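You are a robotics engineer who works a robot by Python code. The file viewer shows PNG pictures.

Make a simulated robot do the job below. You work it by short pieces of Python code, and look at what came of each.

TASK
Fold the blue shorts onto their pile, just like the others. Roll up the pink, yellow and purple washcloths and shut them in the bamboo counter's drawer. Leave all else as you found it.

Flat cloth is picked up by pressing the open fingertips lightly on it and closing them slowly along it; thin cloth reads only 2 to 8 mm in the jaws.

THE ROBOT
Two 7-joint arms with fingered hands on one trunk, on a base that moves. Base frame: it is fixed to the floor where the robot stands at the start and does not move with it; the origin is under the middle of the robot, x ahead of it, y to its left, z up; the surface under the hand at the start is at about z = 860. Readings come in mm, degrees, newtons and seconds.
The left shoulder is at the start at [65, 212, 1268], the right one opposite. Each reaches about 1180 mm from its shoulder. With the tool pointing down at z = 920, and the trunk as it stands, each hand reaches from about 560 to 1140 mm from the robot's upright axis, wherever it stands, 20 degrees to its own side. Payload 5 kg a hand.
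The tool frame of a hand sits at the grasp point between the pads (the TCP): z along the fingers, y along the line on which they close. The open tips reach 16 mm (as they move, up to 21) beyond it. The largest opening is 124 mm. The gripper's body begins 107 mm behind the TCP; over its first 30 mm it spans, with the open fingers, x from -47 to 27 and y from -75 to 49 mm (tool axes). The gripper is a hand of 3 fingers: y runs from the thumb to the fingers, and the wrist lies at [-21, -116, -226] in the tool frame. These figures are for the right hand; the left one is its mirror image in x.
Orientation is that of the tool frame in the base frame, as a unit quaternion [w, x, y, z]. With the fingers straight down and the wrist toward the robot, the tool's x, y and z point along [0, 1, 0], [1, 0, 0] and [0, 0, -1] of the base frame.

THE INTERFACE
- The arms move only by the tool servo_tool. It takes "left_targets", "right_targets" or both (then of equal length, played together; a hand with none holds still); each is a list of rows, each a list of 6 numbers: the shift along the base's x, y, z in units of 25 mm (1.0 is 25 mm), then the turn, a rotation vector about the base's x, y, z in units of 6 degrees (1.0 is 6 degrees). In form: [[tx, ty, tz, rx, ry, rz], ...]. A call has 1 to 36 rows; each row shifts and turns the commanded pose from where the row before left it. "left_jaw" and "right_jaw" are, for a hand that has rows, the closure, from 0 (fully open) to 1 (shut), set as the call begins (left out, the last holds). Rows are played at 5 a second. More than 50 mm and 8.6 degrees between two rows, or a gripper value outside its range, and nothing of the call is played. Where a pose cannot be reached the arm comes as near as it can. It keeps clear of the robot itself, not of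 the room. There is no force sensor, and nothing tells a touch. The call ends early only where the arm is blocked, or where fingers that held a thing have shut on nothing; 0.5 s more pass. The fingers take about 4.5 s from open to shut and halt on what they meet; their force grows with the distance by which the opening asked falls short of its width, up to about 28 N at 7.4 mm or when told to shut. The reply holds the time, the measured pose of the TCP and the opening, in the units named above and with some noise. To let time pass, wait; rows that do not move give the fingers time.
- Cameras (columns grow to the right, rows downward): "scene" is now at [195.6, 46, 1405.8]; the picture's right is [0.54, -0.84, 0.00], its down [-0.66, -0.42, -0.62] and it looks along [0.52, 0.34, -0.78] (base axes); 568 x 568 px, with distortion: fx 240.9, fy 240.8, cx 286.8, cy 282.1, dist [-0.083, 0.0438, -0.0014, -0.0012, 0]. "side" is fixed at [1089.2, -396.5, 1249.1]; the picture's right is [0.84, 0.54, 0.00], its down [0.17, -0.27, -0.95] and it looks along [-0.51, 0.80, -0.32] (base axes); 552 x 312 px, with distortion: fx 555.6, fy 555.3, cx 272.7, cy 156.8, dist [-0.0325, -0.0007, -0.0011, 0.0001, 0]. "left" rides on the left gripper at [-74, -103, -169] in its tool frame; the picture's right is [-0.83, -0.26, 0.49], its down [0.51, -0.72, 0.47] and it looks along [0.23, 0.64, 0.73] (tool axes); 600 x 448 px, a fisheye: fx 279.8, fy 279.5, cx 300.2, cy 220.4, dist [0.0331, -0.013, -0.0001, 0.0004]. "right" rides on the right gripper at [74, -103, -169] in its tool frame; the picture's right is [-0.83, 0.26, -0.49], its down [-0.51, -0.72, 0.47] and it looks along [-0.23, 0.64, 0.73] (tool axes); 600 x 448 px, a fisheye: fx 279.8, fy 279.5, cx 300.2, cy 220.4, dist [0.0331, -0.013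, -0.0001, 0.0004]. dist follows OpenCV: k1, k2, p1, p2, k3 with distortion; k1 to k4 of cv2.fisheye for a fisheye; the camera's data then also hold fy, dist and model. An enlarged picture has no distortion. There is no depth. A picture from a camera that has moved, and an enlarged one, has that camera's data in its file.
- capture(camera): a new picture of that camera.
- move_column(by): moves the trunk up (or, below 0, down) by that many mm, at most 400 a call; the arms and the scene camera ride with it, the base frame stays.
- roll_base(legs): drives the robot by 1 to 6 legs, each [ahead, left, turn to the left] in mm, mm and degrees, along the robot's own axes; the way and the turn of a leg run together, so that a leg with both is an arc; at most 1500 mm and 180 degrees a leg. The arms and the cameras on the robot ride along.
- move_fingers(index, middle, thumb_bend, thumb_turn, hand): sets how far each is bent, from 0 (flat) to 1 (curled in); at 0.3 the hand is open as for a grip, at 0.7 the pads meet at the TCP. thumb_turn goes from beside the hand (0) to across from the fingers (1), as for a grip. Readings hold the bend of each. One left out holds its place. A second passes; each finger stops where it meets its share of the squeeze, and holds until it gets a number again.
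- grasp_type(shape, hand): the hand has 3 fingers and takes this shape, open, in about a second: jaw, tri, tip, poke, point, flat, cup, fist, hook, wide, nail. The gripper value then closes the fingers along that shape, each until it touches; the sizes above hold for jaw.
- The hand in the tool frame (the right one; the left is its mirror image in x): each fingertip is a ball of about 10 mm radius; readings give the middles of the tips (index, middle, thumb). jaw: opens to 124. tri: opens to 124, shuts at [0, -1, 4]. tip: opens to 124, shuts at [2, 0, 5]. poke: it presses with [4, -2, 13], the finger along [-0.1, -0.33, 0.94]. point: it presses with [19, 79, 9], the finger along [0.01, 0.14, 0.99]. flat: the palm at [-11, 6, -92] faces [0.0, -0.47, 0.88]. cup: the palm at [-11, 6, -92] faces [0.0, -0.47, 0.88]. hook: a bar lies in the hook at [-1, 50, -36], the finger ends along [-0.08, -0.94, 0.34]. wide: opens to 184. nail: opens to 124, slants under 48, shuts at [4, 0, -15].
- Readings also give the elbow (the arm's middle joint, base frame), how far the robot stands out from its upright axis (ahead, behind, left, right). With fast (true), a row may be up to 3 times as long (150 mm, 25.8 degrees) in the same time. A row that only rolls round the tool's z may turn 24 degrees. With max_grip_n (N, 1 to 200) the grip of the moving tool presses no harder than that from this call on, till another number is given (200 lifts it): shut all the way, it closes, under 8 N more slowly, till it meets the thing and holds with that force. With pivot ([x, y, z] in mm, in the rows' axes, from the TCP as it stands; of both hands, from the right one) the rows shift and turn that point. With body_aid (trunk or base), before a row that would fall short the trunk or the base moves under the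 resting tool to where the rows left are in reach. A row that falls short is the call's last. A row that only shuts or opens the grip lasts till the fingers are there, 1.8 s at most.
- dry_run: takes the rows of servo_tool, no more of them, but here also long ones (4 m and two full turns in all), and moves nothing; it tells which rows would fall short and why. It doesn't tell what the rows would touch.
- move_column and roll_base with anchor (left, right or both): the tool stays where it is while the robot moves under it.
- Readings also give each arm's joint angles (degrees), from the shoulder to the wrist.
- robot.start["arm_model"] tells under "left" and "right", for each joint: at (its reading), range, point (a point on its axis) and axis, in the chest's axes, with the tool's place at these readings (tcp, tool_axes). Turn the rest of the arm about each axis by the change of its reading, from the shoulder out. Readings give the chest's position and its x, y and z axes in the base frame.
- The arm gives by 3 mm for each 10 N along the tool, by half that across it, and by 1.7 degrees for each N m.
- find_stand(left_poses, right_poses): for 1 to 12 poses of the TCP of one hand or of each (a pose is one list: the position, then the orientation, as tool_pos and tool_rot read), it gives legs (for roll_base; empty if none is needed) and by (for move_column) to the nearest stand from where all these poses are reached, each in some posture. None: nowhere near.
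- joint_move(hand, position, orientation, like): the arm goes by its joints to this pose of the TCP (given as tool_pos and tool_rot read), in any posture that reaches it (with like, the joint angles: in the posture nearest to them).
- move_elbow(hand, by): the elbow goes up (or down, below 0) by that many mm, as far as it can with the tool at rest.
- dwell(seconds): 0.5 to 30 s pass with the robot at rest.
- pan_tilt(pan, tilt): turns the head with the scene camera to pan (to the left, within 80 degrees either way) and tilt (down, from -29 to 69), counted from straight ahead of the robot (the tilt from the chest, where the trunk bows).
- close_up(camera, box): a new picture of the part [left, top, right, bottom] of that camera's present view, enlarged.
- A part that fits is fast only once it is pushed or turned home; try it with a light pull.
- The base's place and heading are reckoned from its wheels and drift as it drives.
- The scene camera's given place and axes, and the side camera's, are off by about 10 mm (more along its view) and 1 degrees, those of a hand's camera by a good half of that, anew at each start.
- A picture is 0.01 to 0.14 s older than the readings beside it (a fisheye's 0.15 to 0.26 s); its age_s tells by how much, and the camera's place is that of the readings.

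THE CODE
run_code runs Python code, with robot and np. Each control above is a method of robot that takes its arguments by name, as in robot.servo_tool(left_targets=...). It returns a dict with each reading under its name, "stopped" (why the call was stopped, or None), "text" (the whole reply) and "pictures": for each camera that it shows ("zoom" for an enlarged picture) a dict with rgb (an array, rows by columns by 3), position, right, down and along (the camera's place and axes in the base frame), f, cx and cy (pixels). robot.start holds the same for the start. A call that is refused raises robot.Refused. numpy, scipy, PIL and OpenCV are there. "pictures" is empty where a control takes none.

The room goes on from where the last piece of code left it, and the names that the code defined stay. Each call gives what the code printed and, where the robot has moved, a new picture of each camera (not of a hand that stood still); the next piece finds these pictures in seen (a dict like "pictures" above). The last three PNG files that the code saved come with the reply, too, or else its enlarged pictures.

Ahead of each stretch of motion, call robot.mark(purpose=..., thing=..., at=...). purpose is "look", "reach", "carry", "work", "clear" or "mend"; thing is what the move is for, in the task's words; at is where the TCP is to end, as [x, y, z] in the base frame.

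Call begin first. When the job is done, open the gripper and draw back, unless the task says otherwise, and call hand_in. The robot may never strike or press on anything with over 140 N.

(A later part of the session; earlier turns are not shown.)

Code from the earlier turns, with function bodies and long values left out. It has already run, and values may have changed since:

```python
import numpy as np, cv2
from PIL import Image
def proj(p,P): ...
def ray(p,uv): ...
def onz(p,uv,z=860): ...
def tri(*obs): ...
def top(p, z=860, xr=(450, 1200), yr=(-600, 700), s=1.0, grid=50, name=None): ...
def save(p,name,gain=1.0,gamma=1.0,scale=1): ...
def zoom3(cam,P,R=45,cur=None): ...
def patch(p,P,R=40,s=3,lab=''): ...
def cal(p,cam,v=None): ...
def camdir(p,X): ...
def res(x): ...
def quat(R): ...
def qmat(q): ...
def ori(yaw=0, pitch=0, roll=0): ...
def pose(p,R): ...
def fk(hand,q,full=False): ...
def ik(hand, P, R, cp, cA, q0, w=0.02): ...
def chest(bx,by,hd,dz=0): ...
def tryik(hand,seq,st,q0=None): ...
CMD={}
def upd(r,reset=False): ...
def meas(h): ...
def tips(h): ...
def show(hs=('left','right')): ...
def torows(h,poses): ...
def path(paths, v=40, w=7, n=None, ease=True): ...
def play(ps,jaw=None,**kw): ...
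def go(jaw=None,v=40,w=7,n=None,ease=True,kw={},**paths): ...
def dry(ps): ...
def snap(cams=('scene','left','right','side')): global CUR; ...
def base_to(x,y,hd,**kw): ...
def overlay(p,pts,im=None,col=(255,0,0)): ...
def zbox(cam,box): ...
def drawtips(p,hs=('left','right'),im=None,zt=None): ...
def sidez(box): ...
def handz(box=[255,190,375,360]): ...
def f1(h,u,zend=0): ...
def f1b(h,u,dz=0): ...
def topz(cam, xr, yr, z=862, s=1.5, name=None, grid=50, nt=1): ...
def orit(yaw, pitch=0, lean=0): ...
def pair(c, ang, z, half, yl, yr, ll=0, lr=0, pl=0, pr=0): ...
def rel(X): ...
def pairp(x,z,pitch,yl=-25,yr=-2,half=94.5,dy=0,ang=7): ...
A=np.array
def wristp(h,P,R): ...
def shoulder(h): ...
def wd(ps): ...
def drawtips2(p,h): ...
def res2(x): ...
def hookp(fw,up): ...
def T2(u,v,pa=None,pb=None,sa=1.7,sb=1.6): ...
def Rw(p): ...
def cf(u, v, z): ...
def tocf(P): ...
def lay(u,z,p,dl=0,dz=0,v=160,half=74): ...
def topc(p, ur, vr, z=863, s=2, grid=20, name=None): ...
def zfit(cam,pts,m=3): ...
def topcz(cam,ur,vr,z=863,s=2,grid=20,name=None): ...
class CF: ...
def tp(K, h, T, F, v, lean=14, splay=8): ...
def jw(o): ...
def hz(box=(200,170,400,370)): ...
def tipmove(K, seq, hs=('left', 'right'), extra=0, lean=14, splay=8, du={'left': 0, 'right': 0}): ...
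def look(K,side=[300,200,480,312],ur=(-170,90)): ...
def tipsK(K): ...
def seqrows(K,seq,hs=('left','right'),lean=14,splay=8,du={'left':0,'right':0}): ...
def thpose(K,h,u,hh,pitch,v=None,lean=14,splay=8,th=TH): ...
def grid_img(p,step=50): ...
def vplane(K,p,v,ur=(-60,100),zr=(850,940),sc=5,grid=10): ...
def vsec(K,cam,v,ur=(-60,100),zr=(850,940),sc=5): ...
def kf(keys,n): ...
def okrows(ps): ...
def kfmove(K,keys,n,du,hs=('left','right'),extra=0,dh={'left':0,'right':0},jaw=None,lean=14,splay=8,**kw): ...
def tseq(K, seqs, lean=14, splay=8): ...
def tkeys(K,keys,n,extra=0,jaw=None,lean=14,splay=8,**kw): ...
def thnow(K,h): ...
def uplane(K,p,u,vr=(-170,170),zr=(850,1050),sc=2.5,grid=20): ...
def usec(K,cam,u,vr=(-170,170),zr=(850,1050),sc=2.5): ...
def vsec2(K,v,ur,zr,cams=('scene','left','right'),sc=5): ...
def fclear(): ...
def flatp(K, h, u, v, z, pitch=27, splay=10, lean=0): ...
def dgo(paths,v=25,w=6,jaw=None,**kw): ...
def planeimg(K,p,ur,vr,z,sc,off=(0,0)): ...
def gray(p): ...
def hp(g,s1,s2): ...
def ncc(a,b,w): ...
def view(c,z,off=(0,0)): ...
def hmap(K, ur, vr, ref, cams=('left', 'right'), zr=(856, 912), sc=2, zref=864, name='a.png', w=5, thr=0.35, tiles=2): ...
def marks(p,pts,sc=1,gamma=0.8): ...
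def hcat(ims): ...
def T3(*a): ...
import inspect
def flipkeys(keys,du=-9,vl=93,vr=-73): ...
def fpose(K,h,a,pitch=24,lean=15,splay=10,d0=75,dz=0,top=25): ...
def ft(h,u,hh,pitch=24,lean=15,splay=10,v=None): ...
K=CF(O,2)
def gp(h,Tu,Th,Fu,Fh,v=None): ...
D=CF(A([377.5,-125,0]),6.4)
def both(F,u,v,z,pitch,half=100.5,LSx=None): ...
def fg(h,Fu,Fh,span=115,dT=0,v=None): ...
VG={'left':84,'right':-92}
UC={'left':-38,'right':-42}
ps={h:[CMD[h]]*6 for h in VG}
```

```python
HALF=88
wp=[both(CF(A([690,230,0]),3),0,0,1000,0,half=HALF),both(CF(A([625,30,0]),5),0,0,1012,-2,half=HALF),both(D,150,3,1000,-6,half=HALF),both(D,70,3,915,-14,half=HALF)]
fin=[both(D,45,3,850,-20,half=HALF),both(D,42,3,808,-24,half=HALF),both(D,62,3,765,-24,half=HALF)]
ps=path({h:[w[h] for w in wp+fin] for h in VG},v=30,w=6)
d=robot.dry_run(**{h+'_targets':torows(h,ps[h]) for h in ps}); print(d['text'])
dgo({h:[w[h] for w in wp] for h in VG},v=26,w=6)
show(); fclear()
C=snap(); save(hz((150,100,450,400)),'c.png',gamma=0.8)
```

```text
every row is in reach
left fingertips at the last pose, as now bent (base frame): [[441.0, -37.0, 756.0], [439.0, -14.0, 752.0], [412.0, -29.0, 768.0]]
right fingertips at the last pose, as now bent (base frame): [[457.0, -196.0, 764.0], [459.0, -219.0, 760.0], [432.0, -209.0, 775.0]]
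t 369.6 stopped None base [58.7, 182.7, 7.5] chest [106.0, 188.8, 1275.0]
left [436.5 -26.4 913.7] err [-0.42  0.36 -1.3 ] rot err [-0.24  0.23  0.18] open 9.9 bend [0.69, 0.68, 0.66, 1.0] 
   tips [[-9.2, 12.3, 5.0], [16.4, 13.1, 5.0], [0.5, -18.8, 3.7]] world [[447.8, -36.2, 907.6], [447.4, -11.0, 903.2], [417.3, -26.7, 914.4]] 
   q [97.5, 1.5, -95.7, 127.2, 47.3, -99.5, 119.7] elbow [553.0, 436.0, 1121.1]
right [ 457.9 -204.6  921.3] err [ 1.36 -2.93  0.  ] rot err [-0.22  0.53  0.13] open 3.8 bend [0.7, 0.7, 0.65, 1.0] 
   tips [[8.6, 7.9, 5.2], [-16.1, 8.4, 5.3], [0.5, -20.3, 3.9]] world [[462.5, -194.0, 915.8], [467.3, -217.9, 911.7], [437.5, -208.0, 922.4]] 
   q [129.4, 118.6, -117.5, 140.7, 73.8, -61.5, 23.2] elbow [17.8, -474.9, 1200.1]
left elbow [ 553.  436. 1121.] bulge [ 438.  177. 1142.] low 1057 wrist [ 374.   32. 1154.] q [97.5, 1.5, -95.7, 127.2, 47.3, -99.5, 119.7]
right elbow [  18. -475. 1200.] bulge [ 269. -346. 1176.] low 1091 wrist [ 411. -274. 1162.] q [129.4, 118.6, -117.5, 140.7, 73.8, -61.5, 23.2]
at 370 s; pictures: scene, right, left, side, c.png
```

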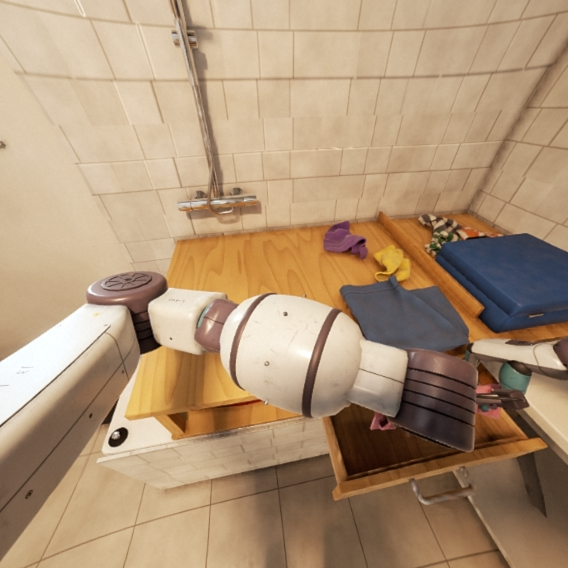

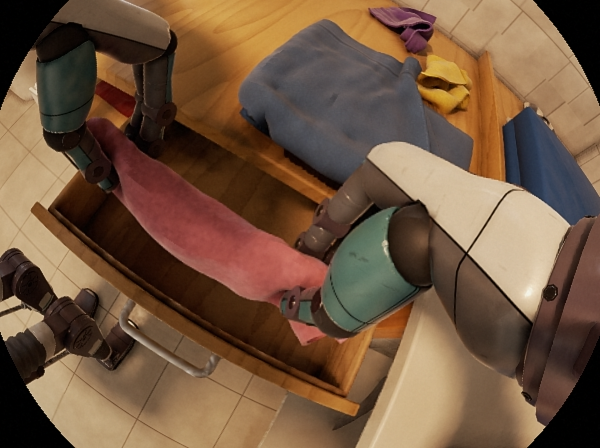

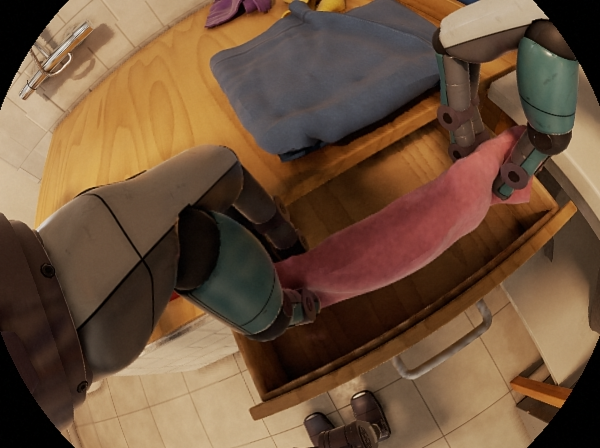

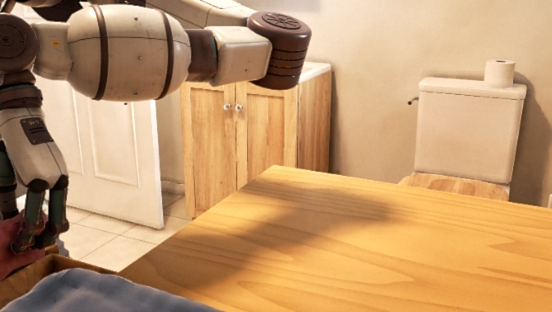

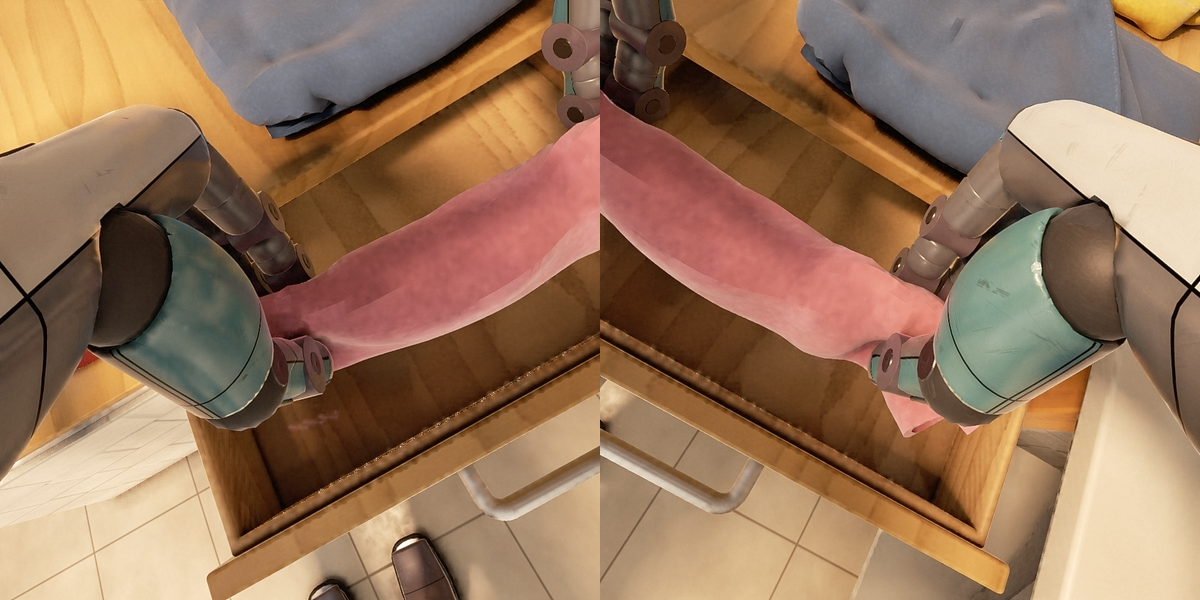

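```python
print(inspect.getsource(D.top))
ims=[D.top(c,ur=(-80,200),vr=(-240,240),z=825,sc=1.6) for c in('left','right')]
Image.fromarray((255*(np.hstack(ims)/255.)**0.6).astype(np.uint8)).save('a.png')
ims=[D.top(c,ur=(-80,200),vr=(-240,240),z=738,sc=1.6) for c in('left','right')]
Image.fromarray((255*(np.hstack(ims)/255.)**0.5).astype(np.uint8)).save('b.png')
```

```text
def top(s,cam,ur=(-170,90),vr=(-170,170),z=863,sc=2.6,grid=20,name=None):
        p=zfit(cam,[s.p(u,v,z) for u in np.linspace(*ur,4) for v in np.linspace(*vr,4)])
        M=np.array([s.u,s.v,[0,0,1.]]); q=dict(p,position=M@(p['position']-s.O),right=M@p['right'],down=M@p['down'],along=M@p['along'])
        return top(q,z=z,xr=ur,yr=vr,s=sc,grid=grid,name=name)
at 370 s; pictures: a.png, b.png
```

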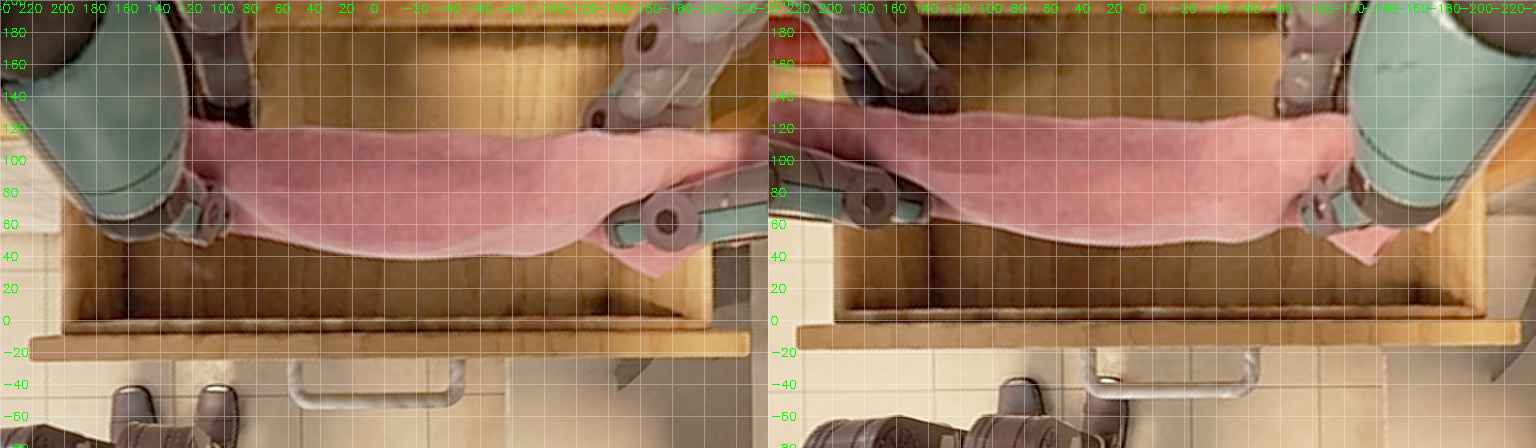

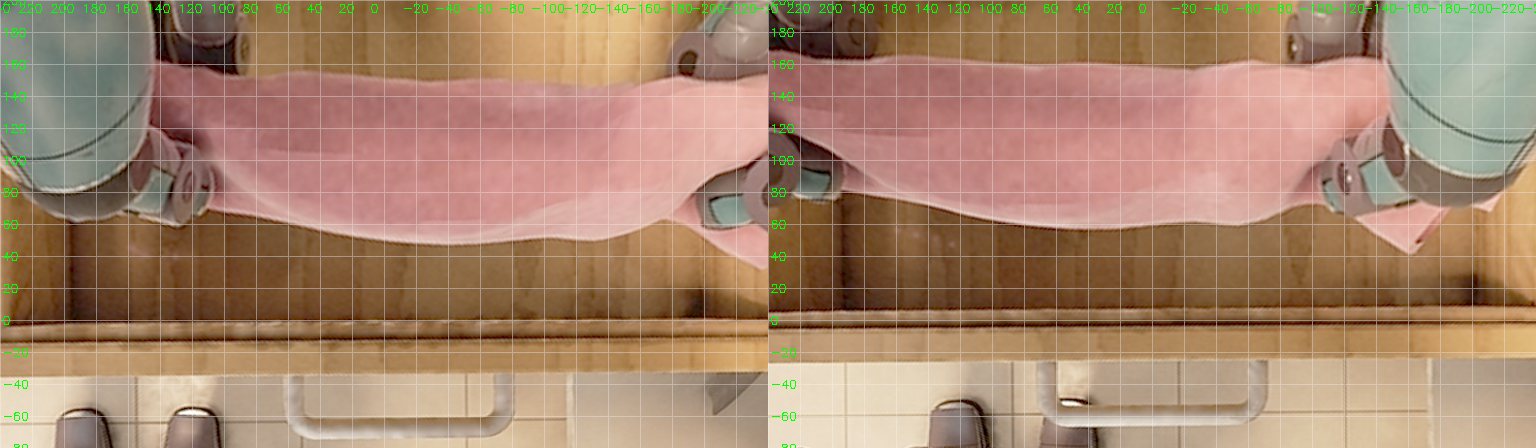

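```python
fin=[both(D,50,0,855,-20,half=HALF),both(D,44,0,803,-23,half=HALF),both(D,54,0,784,-21,half=HALF),both(D,68,0,771,-16,half=HALF)]
robot.mark(purpose='carry',thing='pink washcloth',at=fin[-1]['left'][0].tolist())
dgo({h:[w[h] for w in fin] for h in VG},v=12,w=4)
show(); fclear()
C=snap(); save(hz((150,100,450,400)),'c.png',gamma=0.6)
ims=[D.top(c,ur=(-40,200),vr=(-220,220),z=760,sc=1.7) for c in('left','right')]
Image.fromarray((255*(np.hstack(ims)/255.)**0.6).astype(np.uint8)).save('a.png')
```

```text
t 373.6 stopped None base [58.7, 182.7, 7.5] chest [106.7, 188.8, 1274.1]
left [434.2 -29.4 769.1] err [-1.07  0.57 -1.9 ] rot err [-0.07  0.35 -0.07] open 10.3 bend [0.69, 0.68, 0.65, 1.0] 
   tips [[-9.2, 12.3, 5.0], [16.4, 13.1, 5.0], [-0.2, -18.0, 3.0]] world [[445.2, -39.3, 762.6], [444.7, -14.1, 758.2], [416.1, -30.2, 771.1]] 
   q [89.3, 3.1, -107.0, 118.7, 35.6, -88.9, 118.2] elbow [523.0, 447.0, 1049.0]
right [ 457.6 -208.2  777.4] err [ 2.71 -3.33  0.1 ] rot err [-0.3   0.14  0.28] open 4.2 bend [0.7, 0.7, 0.65, 1.0] 
   tips [[8.3, 9.1, 5.4], [-15.4, 6.9, 5.3], [0.5, -20.3, 3.9]] world [[463.1, -197.6, 771.2], [465.3, -221.2, 768.1], [437.3, -211.6, 779.1]] 
   q [109.4, 105.1, -124.9, 131.4, 56.2, -37.1, 36.1] elbow [114.0, -497.0, 1254.0]
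left elbow [ 523.  447. 1049.] bulge [ 432.  180. 1025.] low 940 wrist [ 381.   29. 1011.] q [89.3, 3.1, -107.0, 118.7, 35.6, -88.9, 118.2]
right elbow [ 114. -497. 1254.] bulge [ 308. -356. 1104.] low 995 wrist [ 418. -276. 1020.] q [109.4, 105.1, -124.9, 131.4, 56.2, -37.1, 36.1]
at 374 s; pictures: scene, right, left, side, c.png, a.png
```

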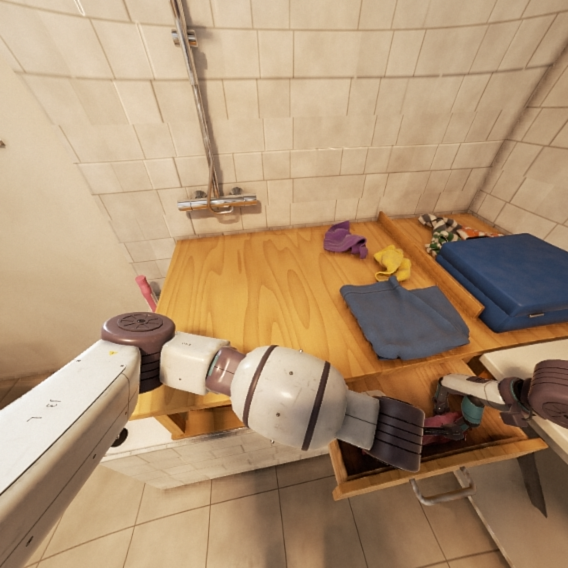

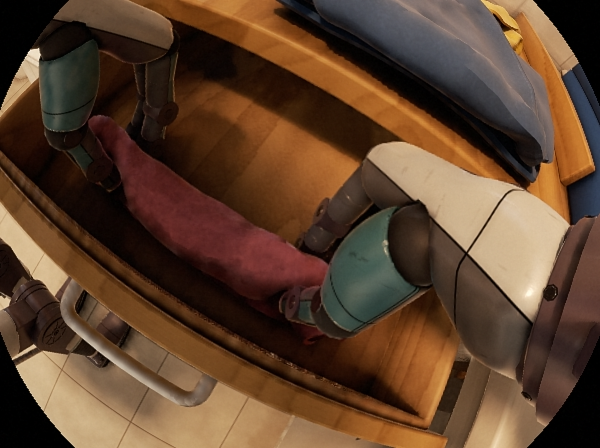

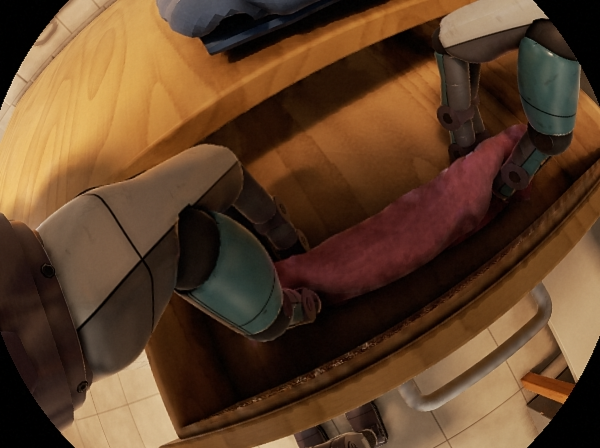

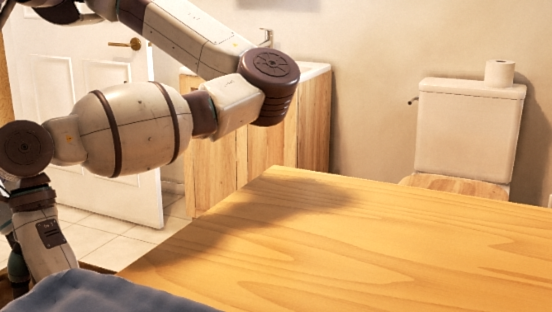

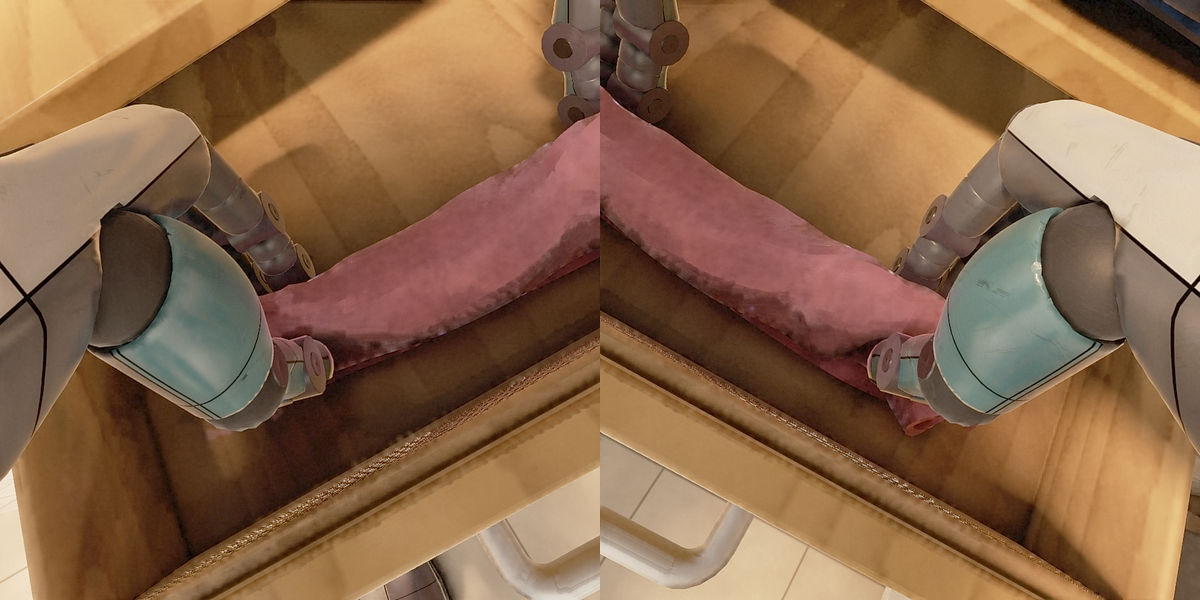

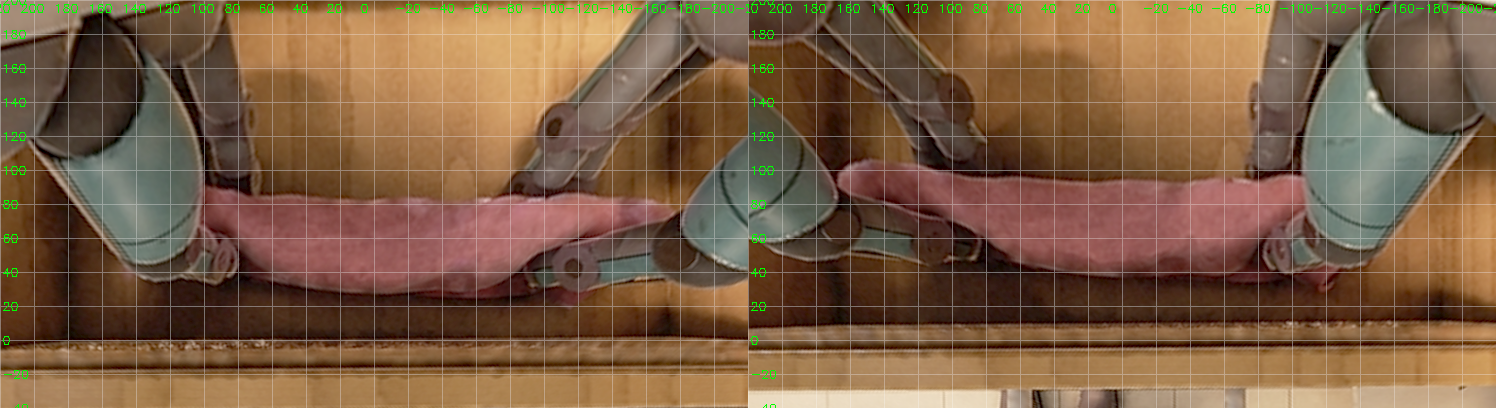

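```python
keys=[(69,772,-16)]*2+[(70,773,-16),(71,774,-16),(72,775,-16),(73,776,-16),(73,777,-16),(74,777,-16),(74,778,-16),(75,778,-16),(75,778,-16),(75,779,-16),(75,779,-16),(75,782,-16),(76,792,-16),(78,812,-15),(80,840,-13),(84,872,-10),(88,895,-7),(90,905,-6)]
ps={h:[both(D,u,0,z,p,half=HALF)[h] for u,z,p in keys] for h in VG}
robot.mark(purpose='clear',thing='pink washcloth',at=ps['left'][-1][0].tolist())
d=robot.dry_run(**{h+'_targets':torows(h,ps[h]) for h in ps}); assert 'every row' in d['text'],d['text']
play(ps,jaw={h:jw(74) for h in VG},max_grip_n=200)
show(); fclear()
C=snap(); save(hz((150,100,500,430)),'c.png',gamma=0.5)
ims=[D.top(c,ur=(-40,200),vr=(-220,220),z=760,sc=1.7) for c in('left','right')]
Image.fromarray((255*(np.hstack(ims)/255.)**0.55).astype(np.uint8)).save('a.png')
```

```text
t 378.2 stopped None base [58.7, 182.8, 7.5] chest [106.2, 188.6, 1275.3]
left [456.2 -27.5 903.4] err [-0.93  0.02 -1.6 ] rot err [-0.33  0.44  0.14] open 73.0 bend [0.46, 0.46, 0.47, 1.0] 
   tips [[-8.7, 46.7, 4.8], [15.9, 46.8, 4.9], [-0.4, -48.4, 4.0]] world [[502.4, -36.4, 895.5], [501.9, -12.1, 891.6], [407.7, -29.0, 904.2]] 
   q [98.2, 0.3, -99.4, 126.9, 39.7, -101.4, 120.2] elbow [555.2, 425.9, 1124.9]
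right [ 479.1 -206.4  911. ] err [ 2.35 -3.98 -0.3 ] rot err [-0.29  0.35  0.2 ] open 72.6 bend [0.46, 0.46, 0.47, 1.0] 
   tips [[8.8, 46.1, 5.0], [-16.3, 46.2, 5.2], [-0.5, -49.0, 4.0]] world [[521.5, -187.3, 902.9], [526.6, -211.6, 899.1], [431.1, -217.0, 911.7]] 
   q [113.3, 116.9, -110.4, 140.4, 67.5, -43.9, 26.6] elbow [22.0, -480.7, 1258.9]
left elbow [ 555.  426. 1125.] bulge [ 431.  171. 1130.] low 1045 wrist [ 362.   27. 1134.] q [98.2, 0.3, -99.4, 126.9, 39.7, -101.4, 120.2]
right elbow [  22. -481. 1259.] bulge [ 263. -352. 1184.] low 1093 wrist [ 399. -279. 1142.] q [113.3, 116.9, -110.4, 140.4, 67.5, -43.9, 26.6]
at 378 s; pictures: scene, right, left, side, c.png, a.png
```

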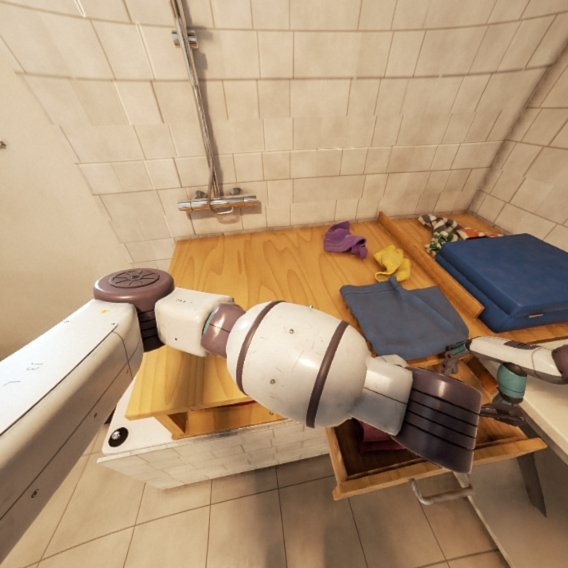

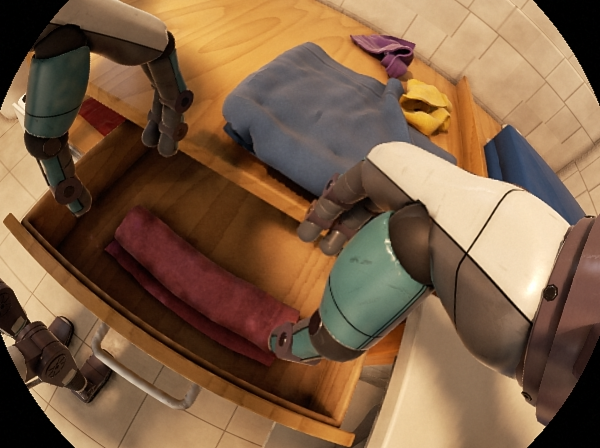

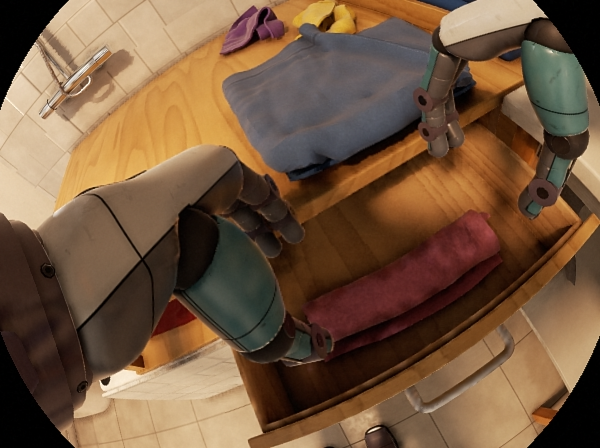

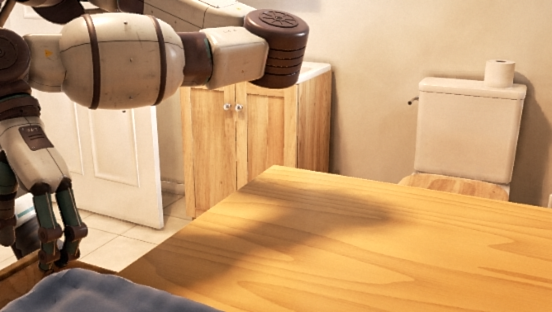

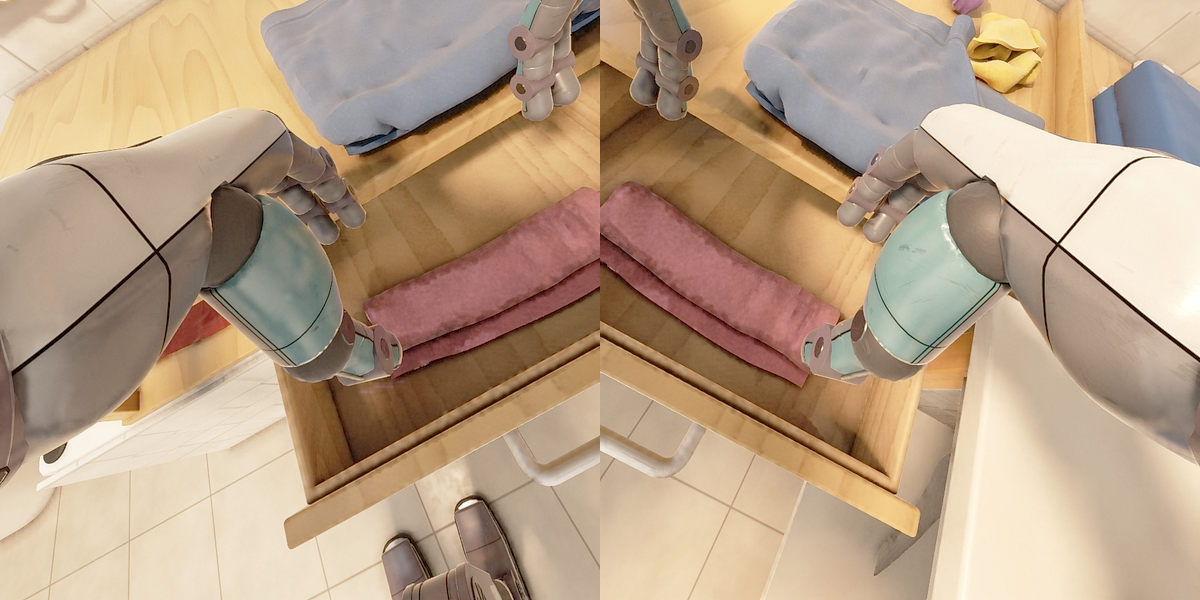

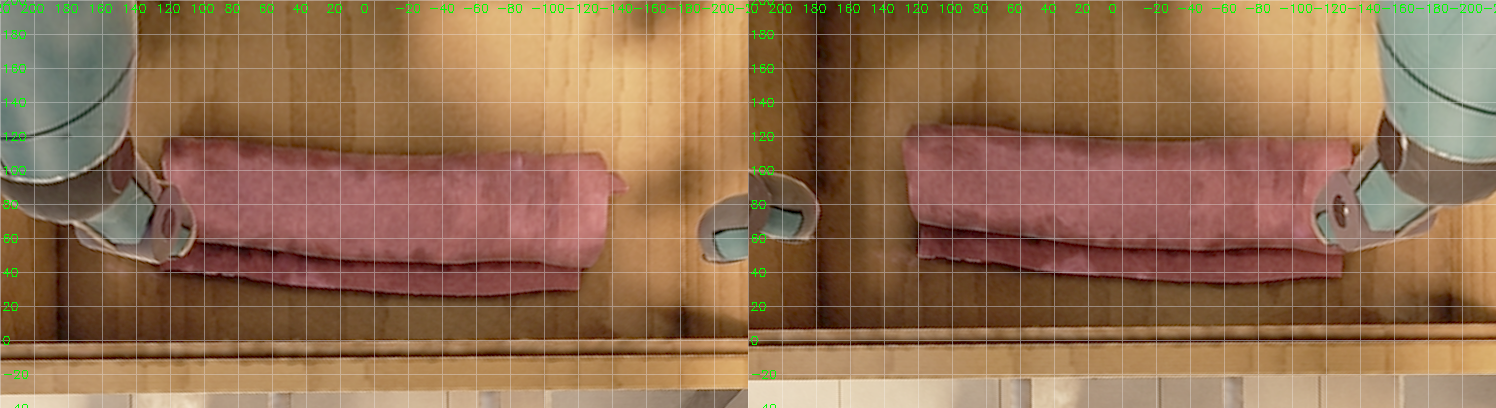

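```python
k1=[(112,875,8),(124,820,15),(128,790,15)]; k2=[(127,777,15),(108,780,8),(82,781,-4)]
p1=path({h:[both(D,u,0,z,p,half=84)[h] for u,z,p in k1] for h in VG},n=14)
sv=dict(CMD); CMD.update({h:p1[h][-1] for h in VG})
p2=path({h:[both(D,u,0,z,p,half=84)[h] for u,z,p in k2] for h in VG},v=7,w=4); CMD.update(sv)
ps={h:p1[h]+p2[h] for h in VG}
d=robot.dry_run(**{h+'_targets':torows(h,ps[h]) for h in ps}); assert 'every row' in d['text'],d['text']
robot.mark(purpose='work',thing='pink washcloth',at=both(D,45,0,781,-22,half=84)['left'][0].tolist())
play(ps,jaw={h:jw(3) for h in VG})
show(); fclear()
def dlook(z=760):
    global C
    C=snap(); save(hz((150,100,500,430)),'c.png',gamma=0.5)
    ims=[D.top(c,ur=(-40,200),vr=(-220,220),z=z,sc=1.7) for c in('left','right')]
    Image.fromarray((255*(np.hstack(ims)/255.)**0.55).astype(np.uint8)).save('a.png')
dlook()
```

```text
t 383.5 stopped None base [58.7, 182.7, 7.5] chest [106.7, 188.9, 1274.4]
left [448.4 -32.4 779.7] err [-1.23 -0.02 -1.3 ] rot err [-0.54  0.15  0.22] open 1.5 bend [0.69, 0.69, 0.7, 1.0] 
   tips [[-9.1, 10.9, 4.4], [16.3, 10.6, 4.5], [0.5, -12.4, 3.6]] world [[459.2, -42.0, 776.1], [458.4, -16.9, 772.1], [435.8, -32.6, 776.8]] 
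   q [81.4, 2.9, -104.4, 120.2, 19.0, -99.8, 112.4] elbow [490.8, 440.0, 994.0]
right [ 470.6 -202.7  787.5] err [ 2.25 -3.36  0.2 ] rot err [-0.32  0.4   0.13] open 2.7 bend [0.69, 0.7, 0.69, 1.0] 
   tips [[7.4, 11.6, 4.7], [-15.2, 11.3, 4.9], [0.0, -11.7, 4.1]] world [[480.0, -192.4, 783.2], [484.3, -214.4, 779.8], [458.8, -204.7, 784.2]] 
   q [94.2, 106.1, -115.9, 133.9, 30.5, -24.3, 57.1] elbow [111.0, -496.9, 1287.2]
left elbow [491. 440. 994.] bulge [ 397.  173. 1002.] low 917 wrist [ 345.   22. 1006.] q [81.4, 2.9, -104.4, 120.2, 19.0, -99.8, 112.4]
right elbow [ 111. -497. 1287.] bulge [ 285. -356. 1113.] low 998 wrist [ 383. -276. 1015.] q [94.2, 106.1, -115.9, 133.9, 30.5, -24.3, 57.1]
at 384 s; pictures: scene, right, left, side, c.png, a.png
```

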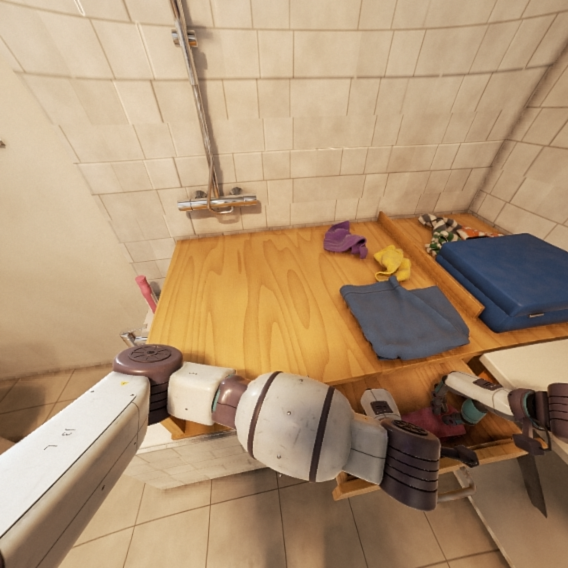

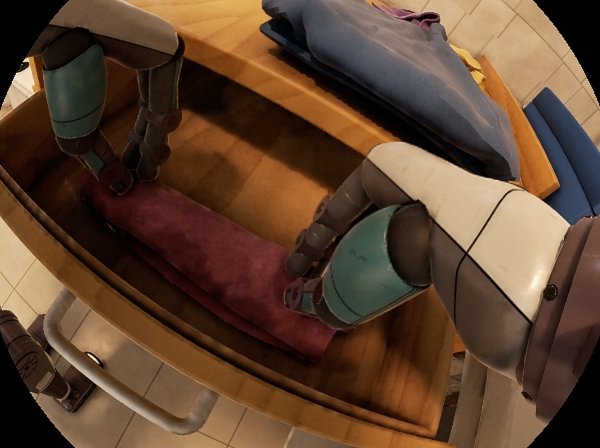

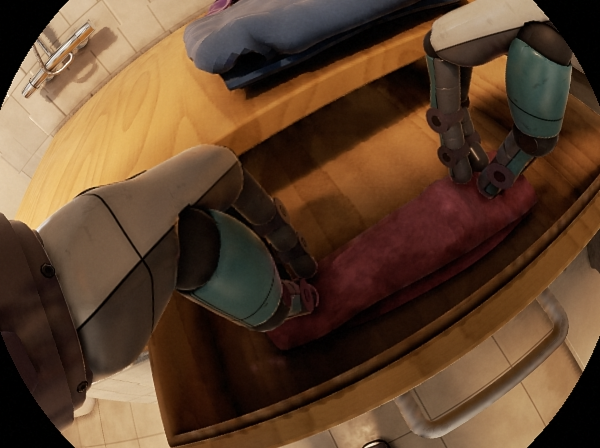

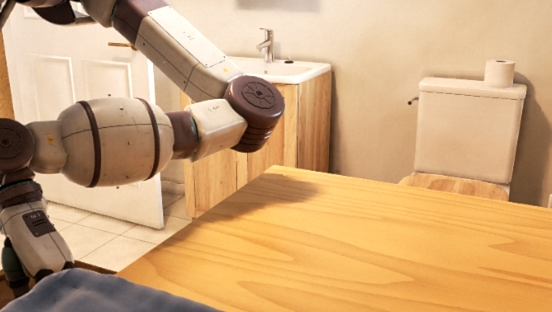

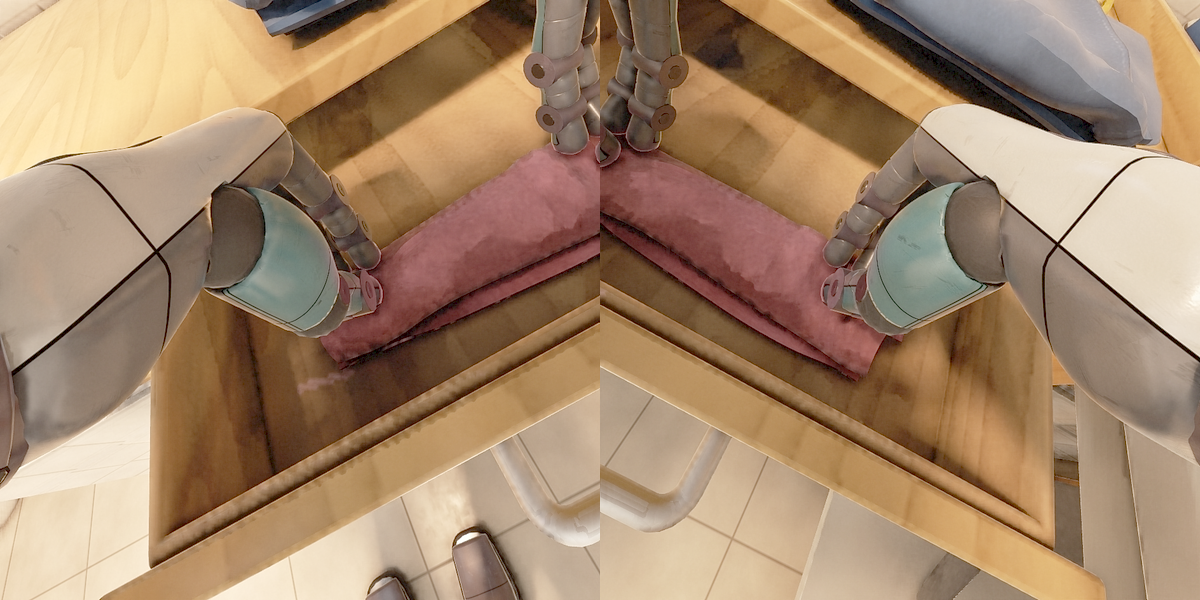

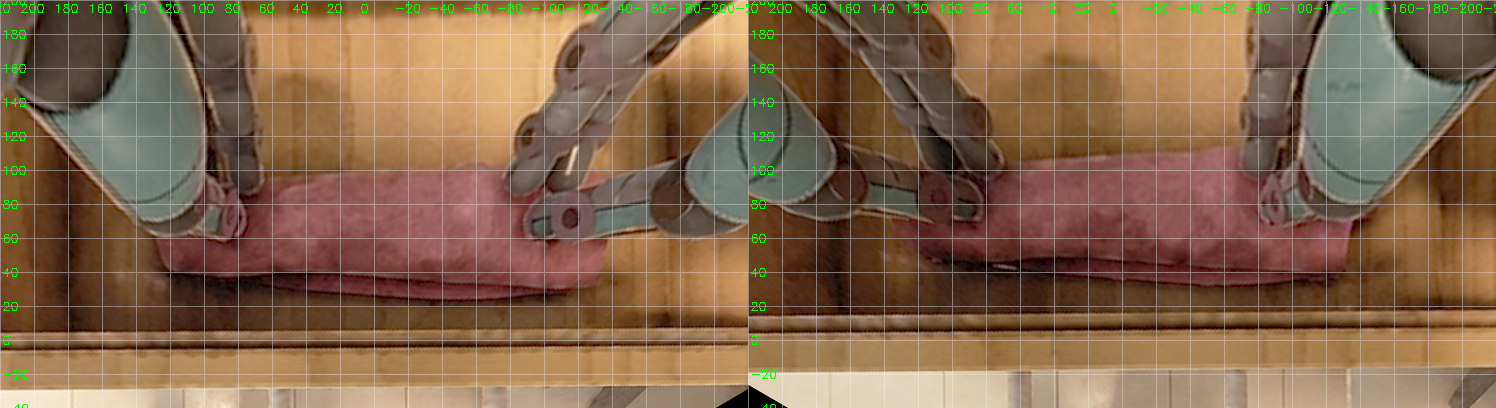

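```python
kl=[(76,780,-6),(58,780,-16),(44,781,-24)]; kr=[(77,774,-6),(56,774,-16),(42,775,-24)]
dgo({'left':[both(D,u,0,z,p,half=84)['left'] for u,z,p in kl],'right':[both(D,u,0,z,p,half=84)['right'] for u,z,p in kr]},v=6,w=3)
show(); fclear(); dlook()
```

```text
t 385.9 stopped None base [58.7, 182.7, 7.5] chest [106.4, 189.0, 1274.9]
left [410.8 -36.7 779.9] err [-1.06 -0.08 -1.1 ] rot err [-0.23  0.16  0.25] open 1.5 bend [0.69, 0.69, 0.7, 1.0] 
   tips [[-9.1, 10.9, 4.4], [16.3, 10.6, 4.5], [0.5, -12.4, 3.6]] world [[419.8, -46.4, 773.2], [417.6, -21.5, 768.8], [398.0, -36.9, 781.4]] 
   q [77.6, 5.4, -95.9, 118.5, 36.9, -94.4, 108.3] elbow [473.0, 458.9, 974.0]
right [ 430.4 -207.3  781.7] err [ 1.8  -3.51  0.4 ] rot err [-0.05  0.28  0.06] open 2.3 bend [0.69, 0.69, 0.69, 1.0] 
   tips [[7.4, 11.6, 4.7], [-14.9, 11.0, 5.3], [0.0, -11.7, 4.1]] world [[437.7, -197.3, 774.1], [440.2, -219.1, 770.0], [418.2, -209.3, 782.6]] 
   q [84.3, 102.1, -102.5, 131.7, 63.2, -38.7, 37.2] elbow [150.9, -498.1, 1293.0]
left elbow [473. 459. 974.] bulge [ 420.  182. 1007.] low 922 wrist [ 390.   26. 1026.] q [77.6, 5.4, -95.9, 118.5, 36.9, -94.4, 108.3]
right elbow [ 151. -498. 1293.] bulge [ 326. -354. 1123.] low 1009 wrist [ 425. -272. 1028.] q [84.3, 102.1, -102.5, 131.7, 63.2, -38.7, 37.2]
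at 386 s; pictures: scene, right, left, side, c.png, a.png
```

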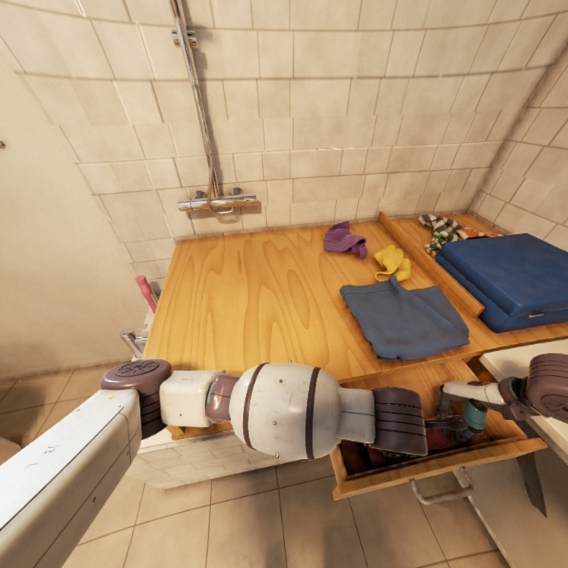

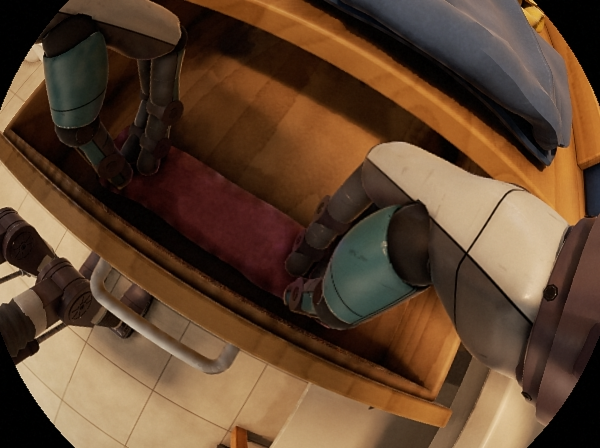

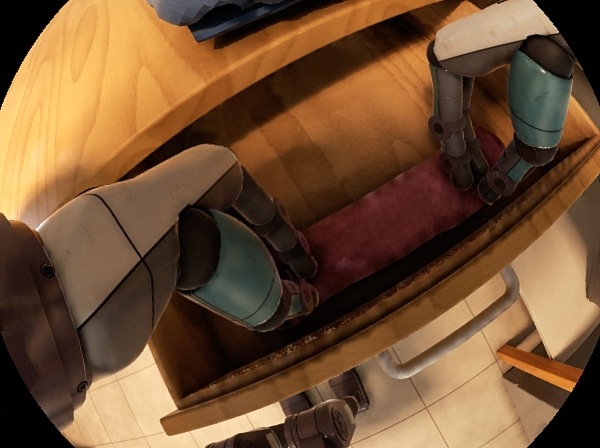

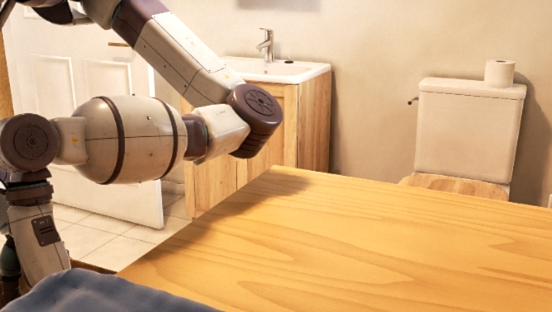

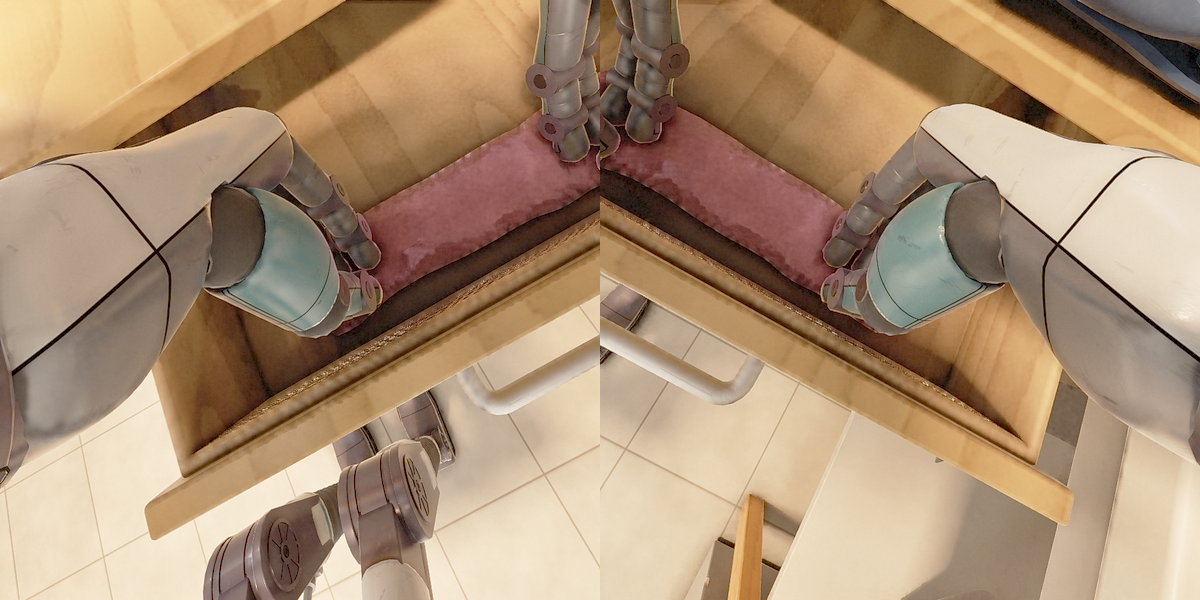

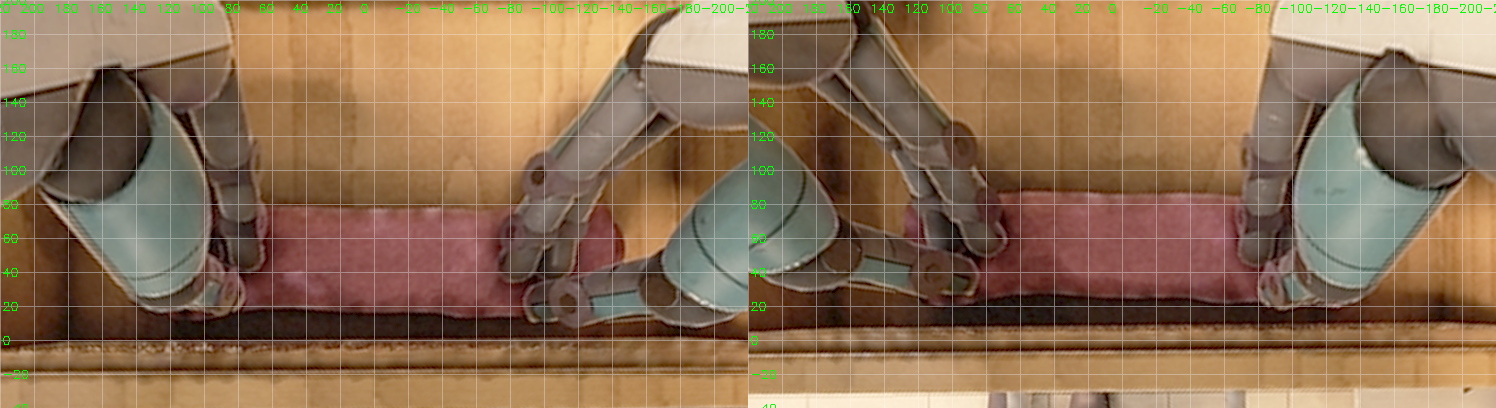

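```python
kl=[(32,782,-30)]; kr=[(31,776,-30)]
p1=path({'left':[both(D,u,0,z,p,half=84)['left'] for u,z,p in kl],'right':[both(D,u,0,z,p,half=84)['right'] for u,z,p in kr]},n=4,ease=False)
sv=dict(CMD); CMD.update({h:p1[h][-1] for h in VG})
p2=path({h:[both(D,u,0,z,p,half=84)[h] for u,z,p in [(32,800,-30),(45,850,-24),(100,960,-8)]] for h in VG},v=22,w=5); CMD.update(sv)
robot.mark(purpose='clear',thing='pink washcloth',at=p2['left'][-1][0].tolist())
ps={h:p1[h]+p2[h] for h in VG}
d=robot.dry_run(**{h+'_targets':torows(h,ps[h]) for h in ps}); assert 'every row' in d['text'],d['text']
play(ps); fclear(); dlook()
Y=CF(A([1030,-150,0]),0)
Image.fromarray(np.hstack([Y.top(c,ur=(-200,200),vr=(-200,200),z=870,sc=1.9) for c in('scene','right')])).save('b.png')
```

```text
left elbow [ 564.  426. 1157.] bulge [ 446.  169. 1179.] low 1094 wrist [ 379.   25. 1192.] q [101.9, 0.2, -93.0, 127.1, 47.5, -102.8, 118.5]
right elbow [  47. -483. 1327.] bulge [ 283. -349. 1245.] low 1153 wrist [ 415. -273. 1199.] q [94.8, 115.4, -87.3, 141.4, 76.9, -43.5, 28.6]
at 390 s; pictures: scene, right, left, side, c.png, a.png, b.png
```

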